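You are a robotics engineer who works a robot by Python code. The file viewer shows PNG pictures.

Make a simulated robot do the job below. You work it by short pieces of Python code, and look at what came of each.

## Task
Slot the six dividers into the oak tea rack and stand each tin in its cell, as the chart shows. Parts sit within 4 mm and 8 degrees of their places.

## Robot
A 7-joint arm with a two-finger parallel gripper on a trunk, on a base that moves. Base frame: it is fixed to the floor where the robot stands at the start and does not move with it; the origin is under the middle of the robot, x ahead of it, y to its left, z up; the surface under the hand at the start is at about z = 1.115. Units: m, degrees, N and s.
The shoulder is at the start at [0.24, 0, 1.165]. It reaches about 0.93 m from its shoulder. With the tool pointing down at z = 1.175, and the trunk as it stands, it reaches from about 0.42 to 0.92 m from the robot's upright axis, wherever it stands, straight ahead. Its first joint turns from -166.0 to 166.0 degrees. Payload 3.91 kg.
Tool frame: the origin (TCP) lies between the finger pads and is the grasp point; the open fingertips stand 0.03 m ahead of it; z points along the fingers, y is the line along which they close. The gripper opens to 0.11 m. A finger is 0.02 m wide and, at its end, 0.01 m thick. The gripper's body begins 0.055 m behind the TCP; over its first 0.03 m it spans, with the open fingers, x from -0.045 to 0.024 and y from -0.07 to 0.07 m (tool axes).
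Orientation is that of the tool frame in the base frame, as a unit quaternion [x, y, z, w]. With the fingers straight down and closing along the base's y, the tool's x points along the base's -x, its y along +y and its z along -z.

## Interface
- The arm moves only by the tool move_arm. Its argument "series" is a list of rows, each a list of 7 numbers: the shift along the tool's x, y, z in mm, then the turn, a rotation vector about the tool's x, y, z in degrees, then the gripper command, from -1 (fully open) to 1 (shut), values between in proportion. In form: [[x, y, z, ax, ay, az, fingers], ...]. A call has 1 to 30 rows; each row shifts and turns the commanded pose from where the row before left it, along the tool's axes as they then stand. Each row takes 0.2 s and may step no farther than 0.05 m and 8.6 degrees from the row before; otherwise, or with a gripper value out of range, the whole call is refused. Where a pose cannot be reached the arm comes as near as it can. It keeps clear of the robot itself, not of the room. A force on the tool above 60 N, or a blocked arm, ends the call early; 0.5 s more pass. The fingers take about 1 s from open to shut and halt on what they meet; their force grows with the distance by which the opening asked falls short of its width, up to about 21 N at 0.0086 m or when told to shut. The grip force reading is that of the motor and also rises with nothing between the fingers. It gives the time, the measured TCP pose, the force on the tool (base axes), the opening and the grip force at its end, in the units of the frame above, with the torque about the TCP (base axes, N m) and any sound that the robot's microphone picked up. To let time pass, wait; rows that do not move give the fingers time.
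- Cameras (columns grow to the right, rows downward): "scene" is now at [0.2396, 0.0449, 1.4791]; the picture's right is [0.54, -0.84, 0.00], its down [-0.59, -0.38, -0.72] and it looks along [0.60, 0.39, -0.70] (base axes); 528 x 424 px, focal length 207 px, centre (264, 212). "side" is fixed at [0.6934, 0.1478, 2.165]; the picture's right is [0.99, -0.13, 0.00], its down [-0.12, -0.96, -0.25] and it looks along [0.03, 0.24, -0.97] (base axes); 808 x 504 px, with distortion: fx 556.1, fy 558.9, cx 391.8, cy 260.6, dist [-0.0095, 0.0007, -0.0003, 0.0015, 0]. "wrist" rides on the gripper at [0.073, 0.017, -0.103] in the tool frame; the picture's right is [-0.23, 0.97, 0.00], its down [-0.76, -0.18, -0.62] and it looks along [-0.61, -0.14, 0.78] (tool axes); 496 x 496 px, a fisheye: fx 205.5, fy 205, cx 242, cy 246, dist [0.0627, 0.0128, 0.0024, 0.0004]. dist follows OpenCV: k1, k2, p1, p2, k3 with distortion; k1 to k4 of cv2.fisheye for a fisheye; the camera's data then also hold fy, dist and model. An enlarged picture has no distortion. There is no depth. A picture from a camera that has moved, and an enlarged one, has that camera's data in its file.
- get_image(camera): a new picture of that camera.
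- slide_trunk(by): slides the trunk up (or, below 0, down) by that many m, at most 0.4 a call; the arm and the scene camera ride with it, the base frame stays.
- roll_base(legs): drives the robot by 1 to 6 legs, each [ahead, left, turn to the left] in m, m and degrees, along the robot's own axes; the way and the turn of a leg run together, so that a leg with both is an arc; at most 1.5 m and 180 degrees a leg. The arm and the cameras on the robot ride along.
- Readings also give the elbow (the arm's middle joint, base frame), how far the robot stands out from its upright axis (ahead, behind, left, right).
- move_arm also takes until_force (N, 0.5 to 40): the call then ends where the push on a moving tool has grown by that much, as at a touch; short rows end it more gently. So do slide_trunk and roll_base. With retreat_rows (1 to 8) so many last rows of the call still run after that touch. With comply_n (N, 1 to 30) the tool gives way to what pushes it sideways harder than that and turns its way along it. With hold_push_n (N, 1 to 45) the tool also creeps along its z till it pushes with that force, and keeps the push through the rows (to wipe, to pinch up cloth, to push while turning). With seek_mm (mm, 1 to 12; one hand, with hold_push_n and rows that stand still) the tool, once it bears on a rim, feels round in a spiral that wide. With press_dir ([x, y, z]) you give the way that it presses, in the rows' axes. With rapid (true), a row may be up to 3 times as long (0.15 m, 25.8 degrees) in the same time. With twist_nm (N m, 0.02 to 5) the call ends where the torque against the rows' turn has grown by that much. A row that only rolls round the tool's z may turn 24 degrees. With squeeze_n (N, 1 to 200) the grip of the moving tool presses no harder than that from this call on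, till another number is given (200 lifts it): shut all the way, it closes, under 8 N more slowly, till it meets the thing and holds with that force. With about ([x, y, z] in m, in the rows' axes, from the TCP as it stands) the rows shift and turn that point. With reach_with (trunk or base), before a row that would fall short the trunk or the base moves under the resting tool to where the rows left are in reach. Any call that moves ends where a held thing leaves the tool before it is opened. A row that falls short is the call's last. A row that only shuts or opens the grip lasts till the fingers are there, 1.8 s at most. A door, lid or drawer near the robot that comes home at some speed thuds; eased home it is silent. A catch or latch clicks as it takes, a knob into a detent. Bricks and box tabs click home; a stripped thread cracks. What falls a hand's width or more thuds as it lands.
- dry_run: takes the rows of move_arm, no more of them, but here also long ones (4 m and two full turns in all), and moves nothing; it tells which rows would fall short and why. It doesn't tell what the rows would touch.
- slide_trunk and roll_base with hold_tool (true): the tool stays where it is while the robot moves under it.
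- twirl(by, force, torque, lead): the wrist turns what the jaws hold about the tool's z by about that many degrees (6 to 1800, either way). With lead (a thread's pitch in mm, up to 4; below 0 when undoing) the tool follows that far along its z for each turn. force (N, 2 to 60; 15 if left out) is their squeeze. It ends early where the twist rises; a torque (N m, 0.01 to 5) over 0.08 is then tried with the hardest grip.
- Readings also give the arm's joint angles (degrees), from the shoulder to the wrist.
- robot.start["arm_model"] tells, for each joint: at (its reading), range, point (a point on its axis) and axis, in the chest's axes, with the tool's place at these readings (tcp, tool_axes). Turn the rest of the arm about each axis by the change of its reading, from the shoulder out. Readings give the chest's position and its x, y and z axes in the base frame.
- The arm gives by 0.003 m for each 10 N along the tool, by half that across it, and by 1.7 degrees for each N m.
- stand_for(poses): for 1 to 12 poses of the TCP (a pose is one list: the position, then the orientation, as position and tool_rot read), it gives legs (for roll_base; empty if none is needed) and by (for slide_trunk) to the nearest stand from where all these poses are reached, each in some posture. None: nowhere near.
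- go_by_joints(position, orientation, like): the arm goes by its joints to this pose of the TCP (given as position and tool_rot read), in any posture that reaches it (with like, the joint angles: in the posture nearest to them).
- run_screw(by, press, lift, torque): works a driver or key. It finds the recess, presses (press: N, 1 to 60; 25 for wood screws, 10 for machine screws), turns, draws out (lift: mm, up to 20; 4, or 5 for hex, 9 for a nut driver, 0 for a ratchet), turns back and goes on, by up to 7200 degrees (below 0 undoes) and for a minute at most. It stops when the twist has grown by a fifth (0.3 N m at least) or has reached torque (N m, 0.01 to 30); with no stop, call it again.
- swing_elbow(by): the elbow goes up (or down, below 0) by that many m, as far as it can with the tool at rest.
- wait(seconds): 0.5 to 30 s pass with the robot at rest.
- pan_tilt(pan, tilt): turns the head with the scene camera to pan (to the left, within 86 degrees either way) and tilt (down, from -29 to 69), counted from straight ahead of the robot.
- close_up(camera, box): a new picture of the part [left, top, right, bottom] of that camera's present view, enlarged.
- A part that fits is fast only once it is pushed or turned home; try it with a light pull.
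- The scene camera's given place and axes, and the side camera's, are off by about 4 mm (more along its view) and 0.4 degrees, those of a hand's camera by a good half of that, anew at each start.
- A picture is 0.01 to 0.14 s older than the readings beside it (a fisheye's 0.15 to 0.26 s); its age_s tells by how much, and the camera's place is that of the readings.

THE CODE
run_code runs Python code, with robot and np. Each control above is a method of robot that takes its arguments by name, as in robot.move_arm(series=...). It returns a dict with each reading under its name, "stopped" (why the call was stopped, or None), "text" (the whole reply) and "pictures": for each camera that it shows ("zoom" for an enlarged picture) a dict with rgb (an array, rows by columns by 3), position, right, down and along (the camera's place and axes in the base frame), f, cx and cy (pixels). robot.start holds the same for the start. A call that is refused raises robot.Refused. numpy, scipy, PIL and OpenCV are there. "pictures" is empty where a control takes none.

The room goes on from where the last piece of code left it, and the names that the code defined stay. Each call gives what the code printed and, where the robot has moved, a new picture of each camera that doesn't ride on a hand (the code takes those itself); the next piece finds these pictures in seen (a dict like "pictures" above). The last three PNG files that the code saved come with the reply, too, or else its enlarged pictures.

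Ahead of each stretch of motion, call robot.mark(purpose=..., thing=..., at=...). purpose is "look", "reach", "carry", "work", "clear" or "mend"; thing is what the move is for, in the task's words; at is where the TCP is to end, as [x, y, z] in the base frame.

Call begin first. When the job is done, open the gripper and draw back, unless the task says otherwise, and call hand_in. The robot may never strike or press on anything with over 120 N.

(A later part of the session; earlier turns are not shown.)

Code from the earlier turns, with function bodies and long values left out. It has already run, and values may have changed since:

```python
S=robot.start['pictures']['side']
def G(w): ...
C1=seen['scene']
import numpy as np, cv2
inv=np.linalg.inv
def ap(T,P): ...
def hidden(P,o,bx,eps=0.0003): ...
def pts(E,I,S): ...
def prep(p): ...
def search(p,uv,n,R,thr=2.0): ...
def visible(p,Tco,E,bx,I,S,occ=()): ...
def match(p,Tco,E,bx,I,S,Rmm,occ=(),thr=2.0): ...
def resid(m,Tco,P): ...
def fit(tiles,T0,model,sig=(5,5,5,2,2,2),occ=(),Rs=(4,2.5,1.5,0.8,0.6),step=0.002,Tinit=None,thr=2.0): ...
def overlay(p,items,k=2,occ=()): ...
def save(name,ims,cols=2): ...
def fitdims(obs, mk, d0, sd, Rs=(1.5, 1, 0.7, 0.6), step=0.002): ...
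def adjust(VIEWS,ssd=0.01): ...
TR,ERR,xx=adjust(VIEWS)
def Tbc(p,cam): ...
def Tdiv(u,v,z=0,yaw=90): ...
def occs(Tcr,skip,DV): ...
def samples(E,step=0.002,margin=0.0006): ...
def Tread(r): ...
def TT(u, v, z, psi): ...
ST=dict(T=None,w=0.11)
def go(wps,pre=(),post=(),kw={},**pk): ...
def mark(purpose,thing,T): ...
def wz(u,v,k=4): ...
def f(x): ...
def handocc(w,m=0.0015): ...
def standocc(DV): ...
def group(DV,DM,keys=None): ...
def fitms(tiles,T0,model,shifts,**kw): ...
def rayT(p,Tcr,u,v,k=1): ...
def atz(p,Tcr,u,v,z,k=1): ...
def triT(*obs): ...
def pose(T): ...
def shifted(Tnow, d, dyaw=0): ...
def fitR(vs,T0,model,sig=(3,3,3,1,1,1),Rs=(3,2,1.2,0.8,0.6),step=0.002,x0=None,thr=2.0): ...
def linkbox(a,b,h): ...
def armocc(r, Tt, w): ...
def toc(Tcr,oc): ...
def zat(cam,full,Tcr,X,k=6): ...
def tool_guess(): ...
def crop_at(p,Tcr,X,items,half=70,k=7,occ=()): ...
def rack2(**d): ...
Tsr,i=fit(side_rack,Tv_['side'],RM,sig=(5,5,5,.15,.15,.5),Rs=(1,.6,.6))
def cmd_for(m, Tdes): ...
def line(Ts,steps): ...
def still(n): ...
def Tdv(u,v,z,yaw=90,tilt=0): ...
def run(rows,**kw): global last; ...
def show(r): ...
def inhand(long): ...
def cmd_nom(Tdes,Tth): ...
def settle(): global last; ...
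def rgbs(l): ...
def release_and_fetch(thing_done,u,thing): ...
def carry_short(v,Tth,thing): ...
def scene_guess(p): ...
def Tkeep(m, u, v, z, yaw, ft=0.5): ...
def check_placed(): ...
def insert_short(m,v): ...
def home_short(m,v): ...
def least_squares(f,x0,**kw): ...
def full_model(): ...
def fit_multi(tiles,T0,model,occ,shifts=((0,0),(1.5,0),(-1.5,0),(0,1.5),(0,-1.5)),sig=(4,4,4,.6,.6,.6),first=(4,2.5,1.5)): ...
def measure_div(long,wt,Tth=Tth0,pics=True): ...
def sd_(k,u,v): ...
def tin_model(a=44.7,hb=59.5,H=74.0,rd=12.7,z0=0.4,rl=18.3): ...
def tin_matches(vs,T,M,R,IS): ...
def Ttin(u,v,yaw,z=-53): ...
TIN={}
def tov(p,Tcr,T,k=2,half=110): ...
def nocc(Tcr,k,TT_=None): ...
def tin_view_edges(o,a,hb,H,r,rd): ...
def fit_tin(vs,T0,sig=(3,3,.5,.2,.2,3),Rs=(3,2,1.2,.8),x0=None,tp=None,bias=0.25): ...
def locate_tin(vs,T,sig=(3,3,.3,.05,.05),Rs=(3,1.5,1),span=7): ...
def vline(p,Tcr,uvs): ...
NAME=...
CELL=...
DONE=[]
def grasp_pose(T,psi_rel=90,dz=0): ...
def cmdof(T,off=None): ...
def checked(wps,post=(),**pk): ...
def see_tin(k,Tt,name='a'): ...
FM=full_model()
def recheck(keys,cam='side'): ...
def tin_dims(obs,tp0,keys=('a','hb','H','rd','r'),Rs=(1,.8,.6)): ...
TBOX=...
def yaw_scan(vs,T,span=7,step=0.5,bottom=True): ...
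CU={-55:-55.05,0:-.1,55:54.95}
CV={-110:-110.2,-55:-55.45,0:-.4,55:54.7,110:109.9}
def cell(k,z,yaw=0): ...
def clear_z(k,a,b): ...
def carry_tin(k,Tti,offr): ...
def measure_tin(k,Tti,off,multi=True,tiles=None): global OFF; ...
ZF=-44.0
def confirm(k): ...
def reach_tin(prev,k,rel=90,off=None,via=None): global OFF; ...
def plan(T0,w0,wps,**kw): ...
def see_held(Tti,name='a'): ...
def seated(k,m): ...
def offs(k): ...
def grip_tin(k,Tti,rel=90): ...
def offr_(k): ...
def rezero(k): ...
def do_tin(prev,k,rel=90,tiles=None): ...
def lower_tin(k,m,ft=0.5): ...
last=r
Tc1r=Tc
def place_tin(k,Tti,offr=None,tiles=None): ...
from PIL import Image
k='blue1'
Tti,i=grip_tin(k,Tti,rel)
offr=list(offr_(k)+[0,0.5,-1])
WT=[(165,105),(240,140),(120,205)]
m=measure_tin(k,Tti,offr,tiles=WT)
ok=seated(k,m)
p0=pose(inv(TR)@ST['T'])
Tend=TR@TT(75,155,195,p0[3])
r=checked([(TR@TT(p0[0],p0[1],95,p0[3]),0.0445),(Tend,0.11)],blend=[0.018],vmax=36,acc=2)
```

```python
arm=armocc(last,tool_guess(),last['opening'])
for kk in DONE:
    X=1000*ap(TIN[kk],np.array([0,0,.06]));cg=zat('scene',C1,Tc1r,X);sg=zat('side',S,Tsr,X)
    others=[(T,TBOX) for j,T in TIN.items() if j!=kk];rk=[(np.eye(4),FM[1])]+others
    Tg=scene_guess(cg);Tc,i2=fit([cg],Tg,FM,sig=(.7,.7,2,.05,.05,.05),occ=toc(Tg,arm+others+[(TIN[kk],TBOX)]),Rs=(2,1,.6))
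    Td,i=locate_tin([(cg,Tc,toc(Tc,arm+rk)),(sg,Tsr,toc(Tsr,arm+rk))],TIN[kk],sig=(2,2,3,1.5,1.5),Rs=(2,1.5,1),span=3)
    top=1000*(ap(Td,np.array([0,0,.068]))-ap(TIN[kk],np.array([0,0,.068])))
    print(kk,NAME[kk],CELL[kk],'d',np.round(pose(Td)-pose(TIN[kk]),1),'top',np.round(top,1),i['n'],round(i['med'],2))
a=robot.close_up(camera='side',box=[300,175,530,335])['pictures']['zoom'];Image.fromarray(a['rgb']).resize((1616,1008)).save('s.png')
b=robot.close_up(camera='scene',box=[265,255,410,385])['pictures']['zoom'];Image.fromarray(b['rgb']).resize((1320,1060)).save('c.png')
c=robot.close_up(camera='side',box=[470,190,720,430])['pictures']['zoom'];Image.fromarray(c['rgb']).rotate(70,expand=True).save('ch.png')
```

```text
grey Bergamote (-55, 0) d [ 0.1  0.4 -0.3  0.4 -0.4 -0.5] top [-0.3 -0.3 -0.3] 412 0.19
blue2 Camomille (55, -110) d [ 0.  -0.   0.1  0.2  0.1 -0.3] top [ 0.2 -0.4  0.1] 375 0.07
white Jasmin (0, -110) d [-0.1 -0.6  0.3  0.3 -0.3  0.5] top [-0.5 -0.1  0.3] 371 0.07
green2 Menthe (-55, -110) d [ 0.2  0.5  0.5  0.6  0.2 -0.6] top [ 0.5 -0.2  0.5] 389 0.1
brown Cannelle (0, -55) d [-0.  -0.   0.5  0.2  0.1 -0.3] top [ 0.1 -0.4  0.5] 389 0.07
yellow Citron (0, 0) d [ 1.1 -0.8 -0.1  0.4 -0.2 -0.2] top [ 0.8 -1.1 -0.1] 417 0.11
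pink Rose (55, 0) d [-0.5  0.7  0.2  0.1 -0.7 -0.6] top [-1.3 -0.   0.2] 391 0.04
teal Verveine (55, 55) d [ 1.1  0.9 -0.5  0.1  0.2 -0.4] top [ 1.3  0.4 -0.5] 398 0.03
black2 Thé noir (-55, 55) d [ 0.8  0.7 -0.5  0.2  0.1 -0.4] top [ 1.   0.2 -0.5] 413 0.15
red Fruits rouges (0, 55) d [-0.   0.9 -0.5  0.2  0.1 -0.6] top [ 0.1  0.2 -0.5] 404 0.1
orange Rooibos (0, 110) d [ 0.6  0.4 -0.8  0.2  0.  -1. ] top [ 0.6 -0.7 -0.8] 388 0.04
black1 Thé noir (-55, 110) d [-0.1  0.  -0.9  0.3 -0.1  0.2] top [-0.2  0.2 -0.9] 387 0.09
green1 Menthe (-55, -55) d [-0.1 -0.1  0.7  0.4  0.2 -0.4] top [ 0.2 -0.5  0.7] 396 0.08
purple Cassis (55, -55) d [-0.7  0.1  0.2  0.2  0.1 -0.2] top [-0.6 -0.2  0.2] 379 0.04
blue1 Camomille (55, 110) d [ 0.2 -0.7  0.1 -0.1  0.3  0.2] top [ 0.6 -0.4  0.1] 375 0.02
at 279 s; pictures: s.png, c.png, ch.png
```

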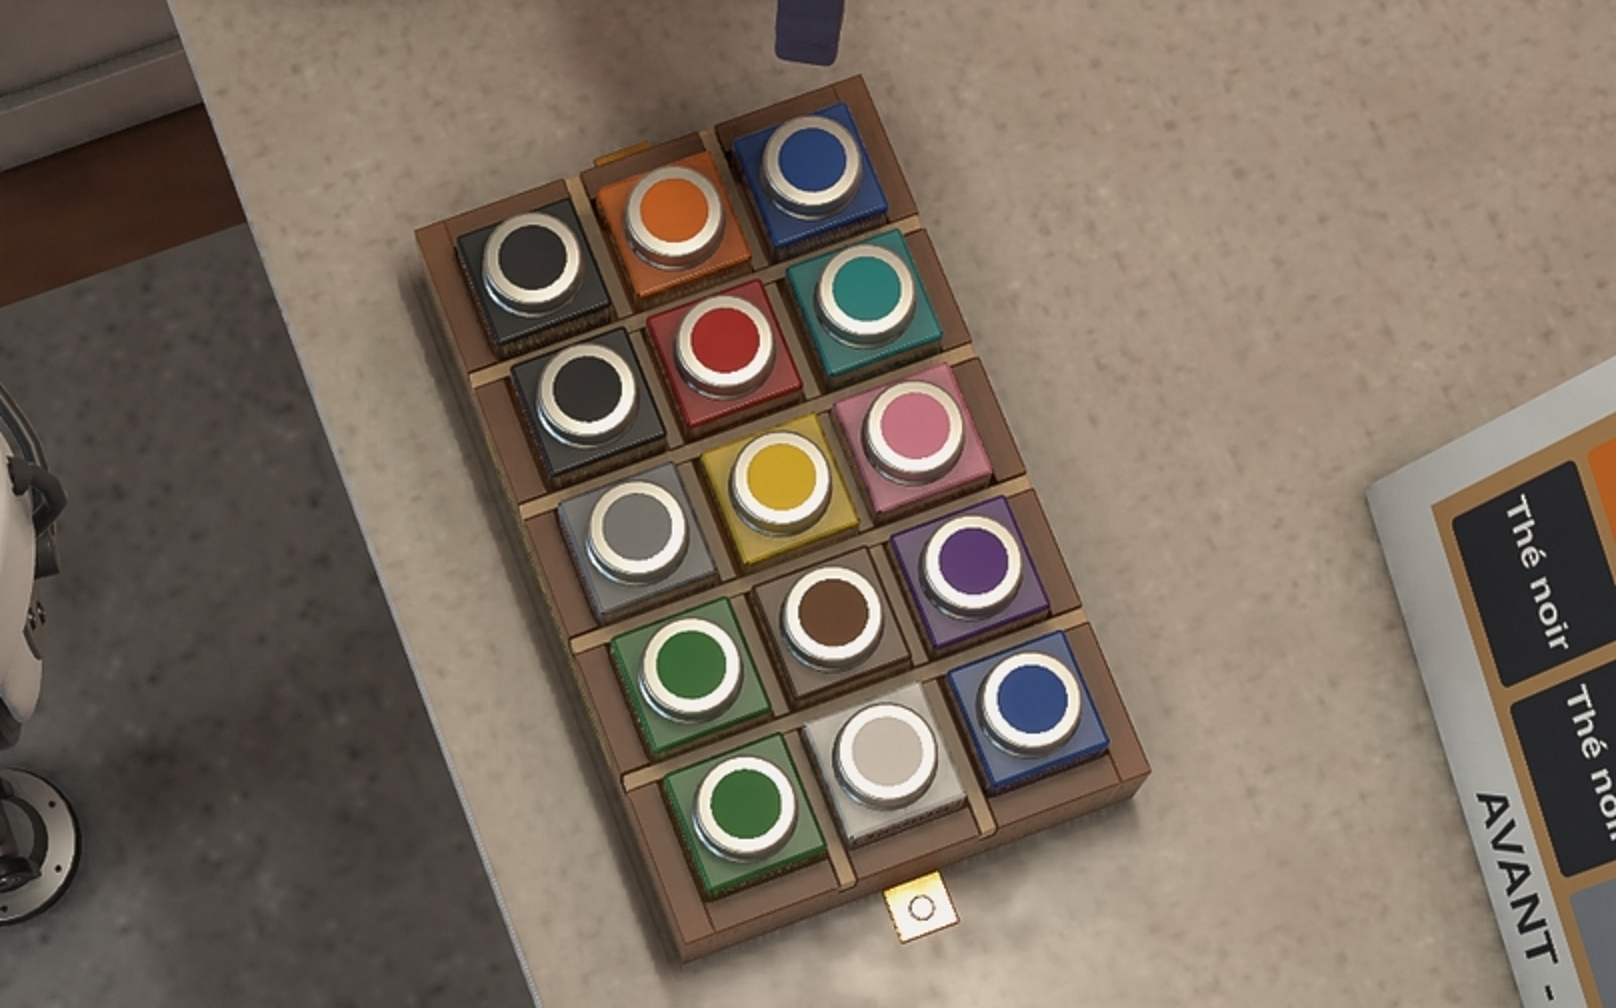

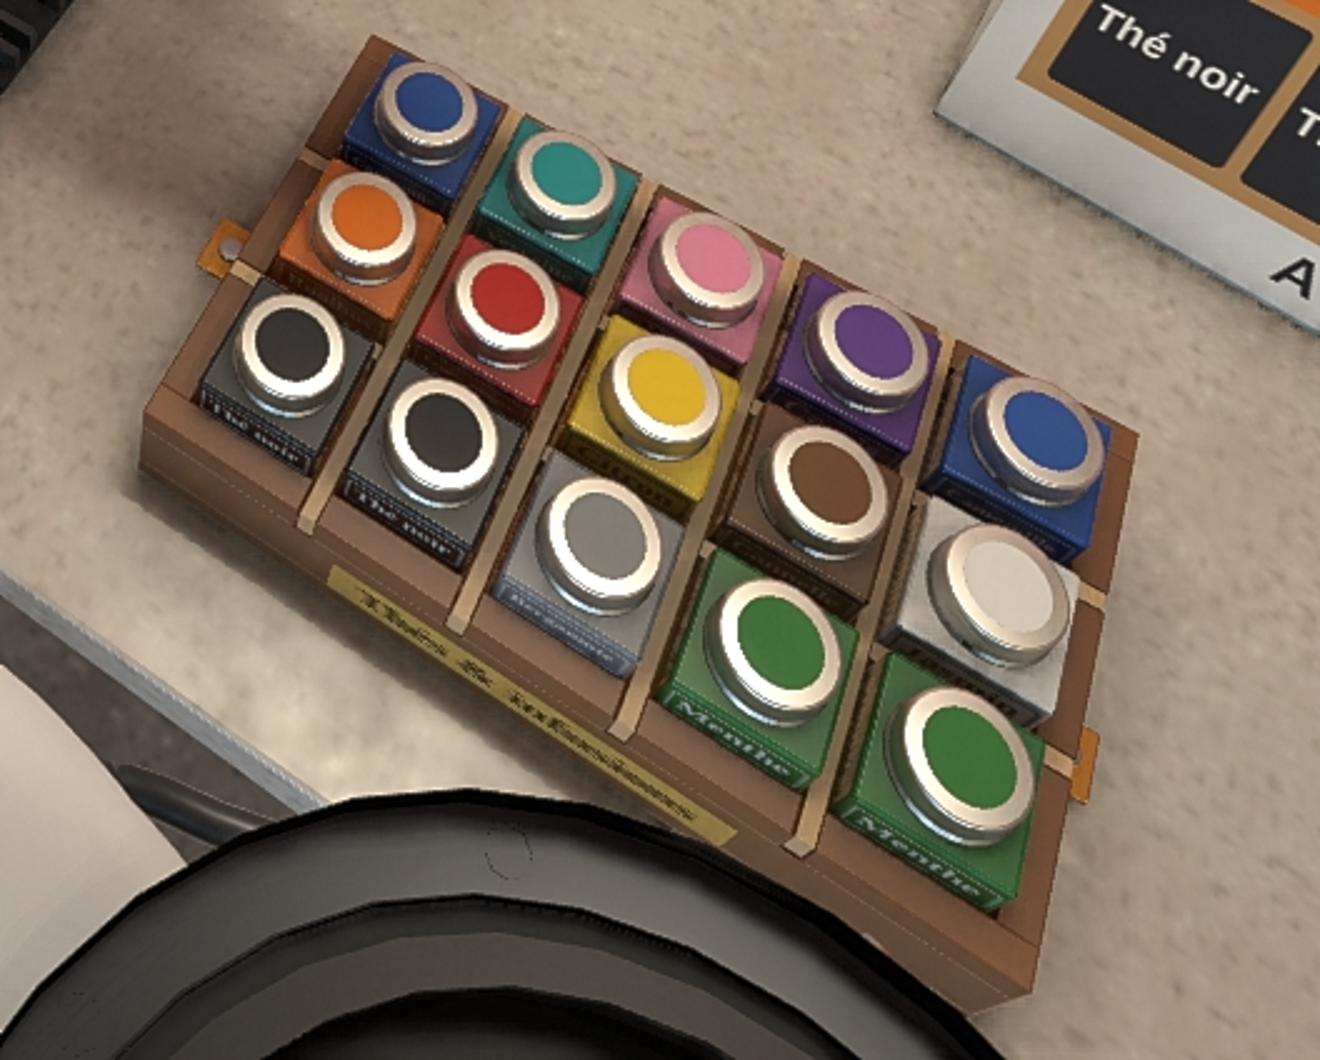

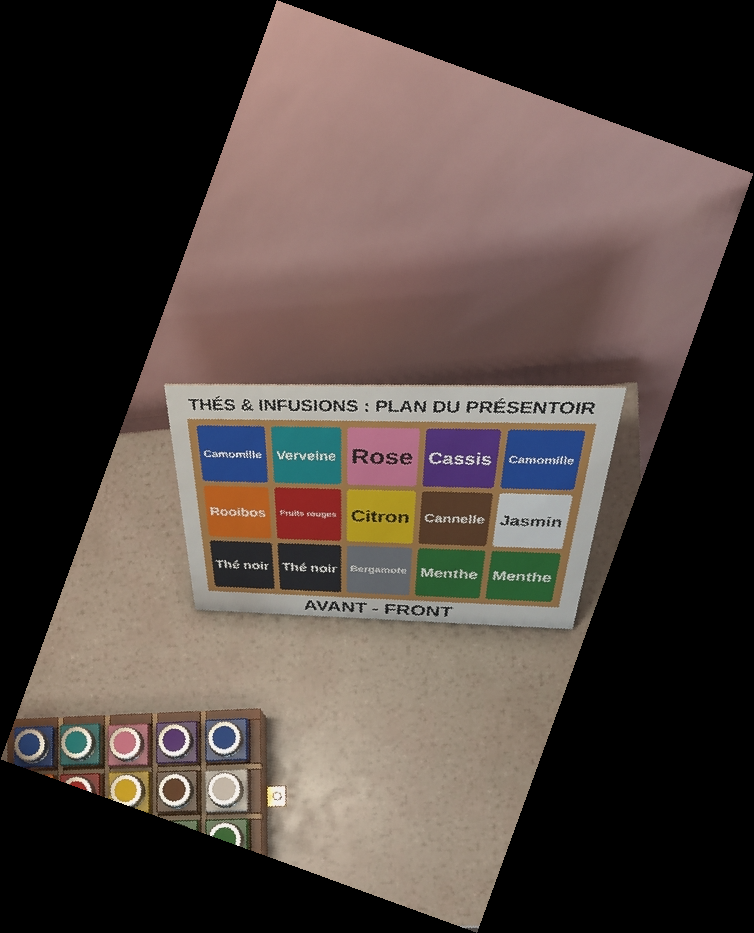

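```python
ims=[]
for X in ([-85,55,0],[-85,-55,0],[0,-140,0],[0,140,0]):
    cg=zat('scene',C1,Tc1r,np.array(X,float));others=[(T,TBOX) for j,T in TIN.items()]
    Tg=scene_guess(cg);Tc,i2=fit([cg],Tg,FM,sig=(.7,.7,2,.05,.05,.05),occ=toc(Tg,arm+others),Rs=(2,1,.6))
    print(i2['n'],round(i2['med'],2),np.round(i2['x'][:3],2))
    ims+=[overlay(cg,[(Tc,FM)],1,toc(Tc,arm+others)),cg['rgb']]
save('a',ims[:4],2);save('b',ims[4:],2)
```

```text
298 0.11 [ 0.94  0.01 -0.55]
254 0.08 [0.57 0.17 0.53]
152 0.06 [-0.49  0.17  0.37]
249 0.15 [ 0.87  0.04 -1.01]
at 279 s; pictures: a.png, b.png
```

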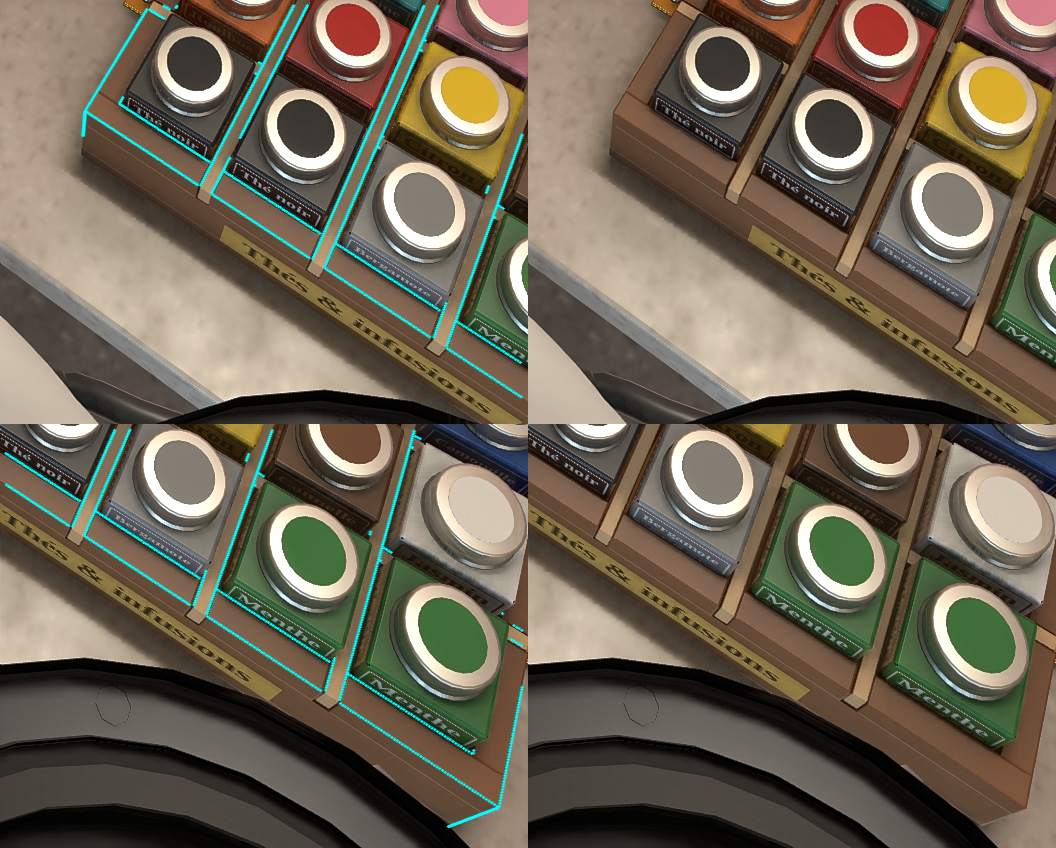

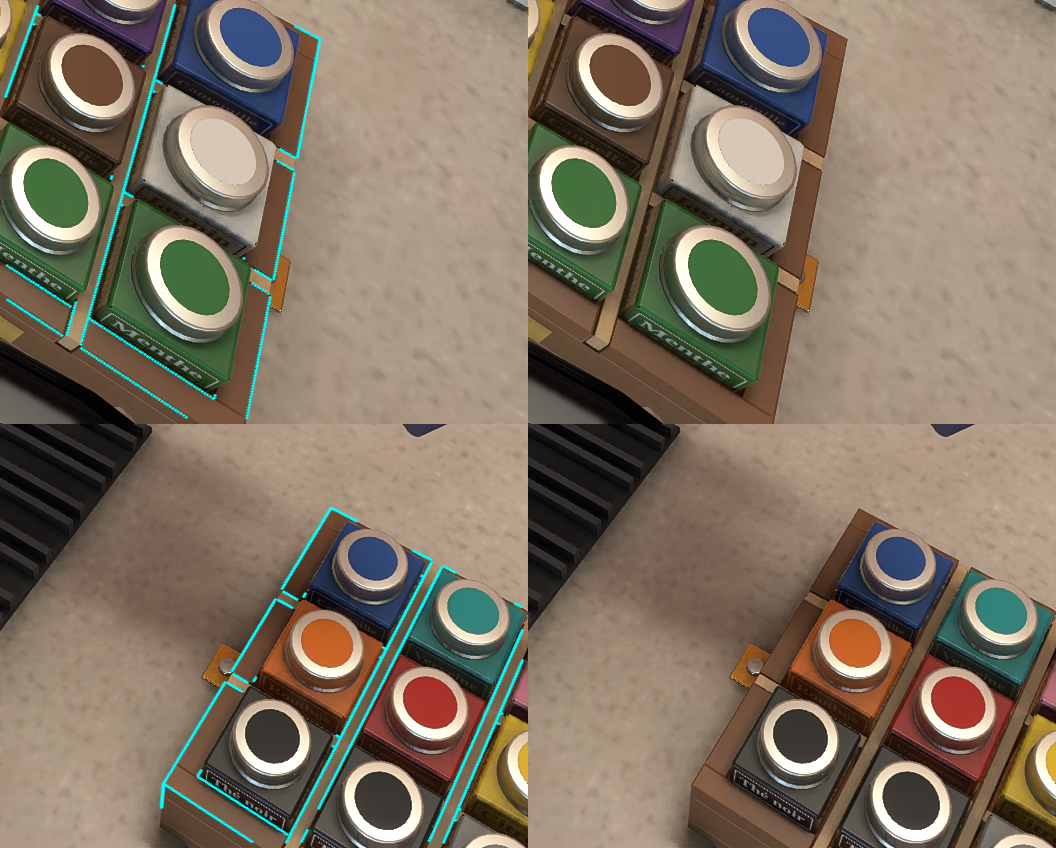

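Request:
hand_in()

```text
Handed in.
```

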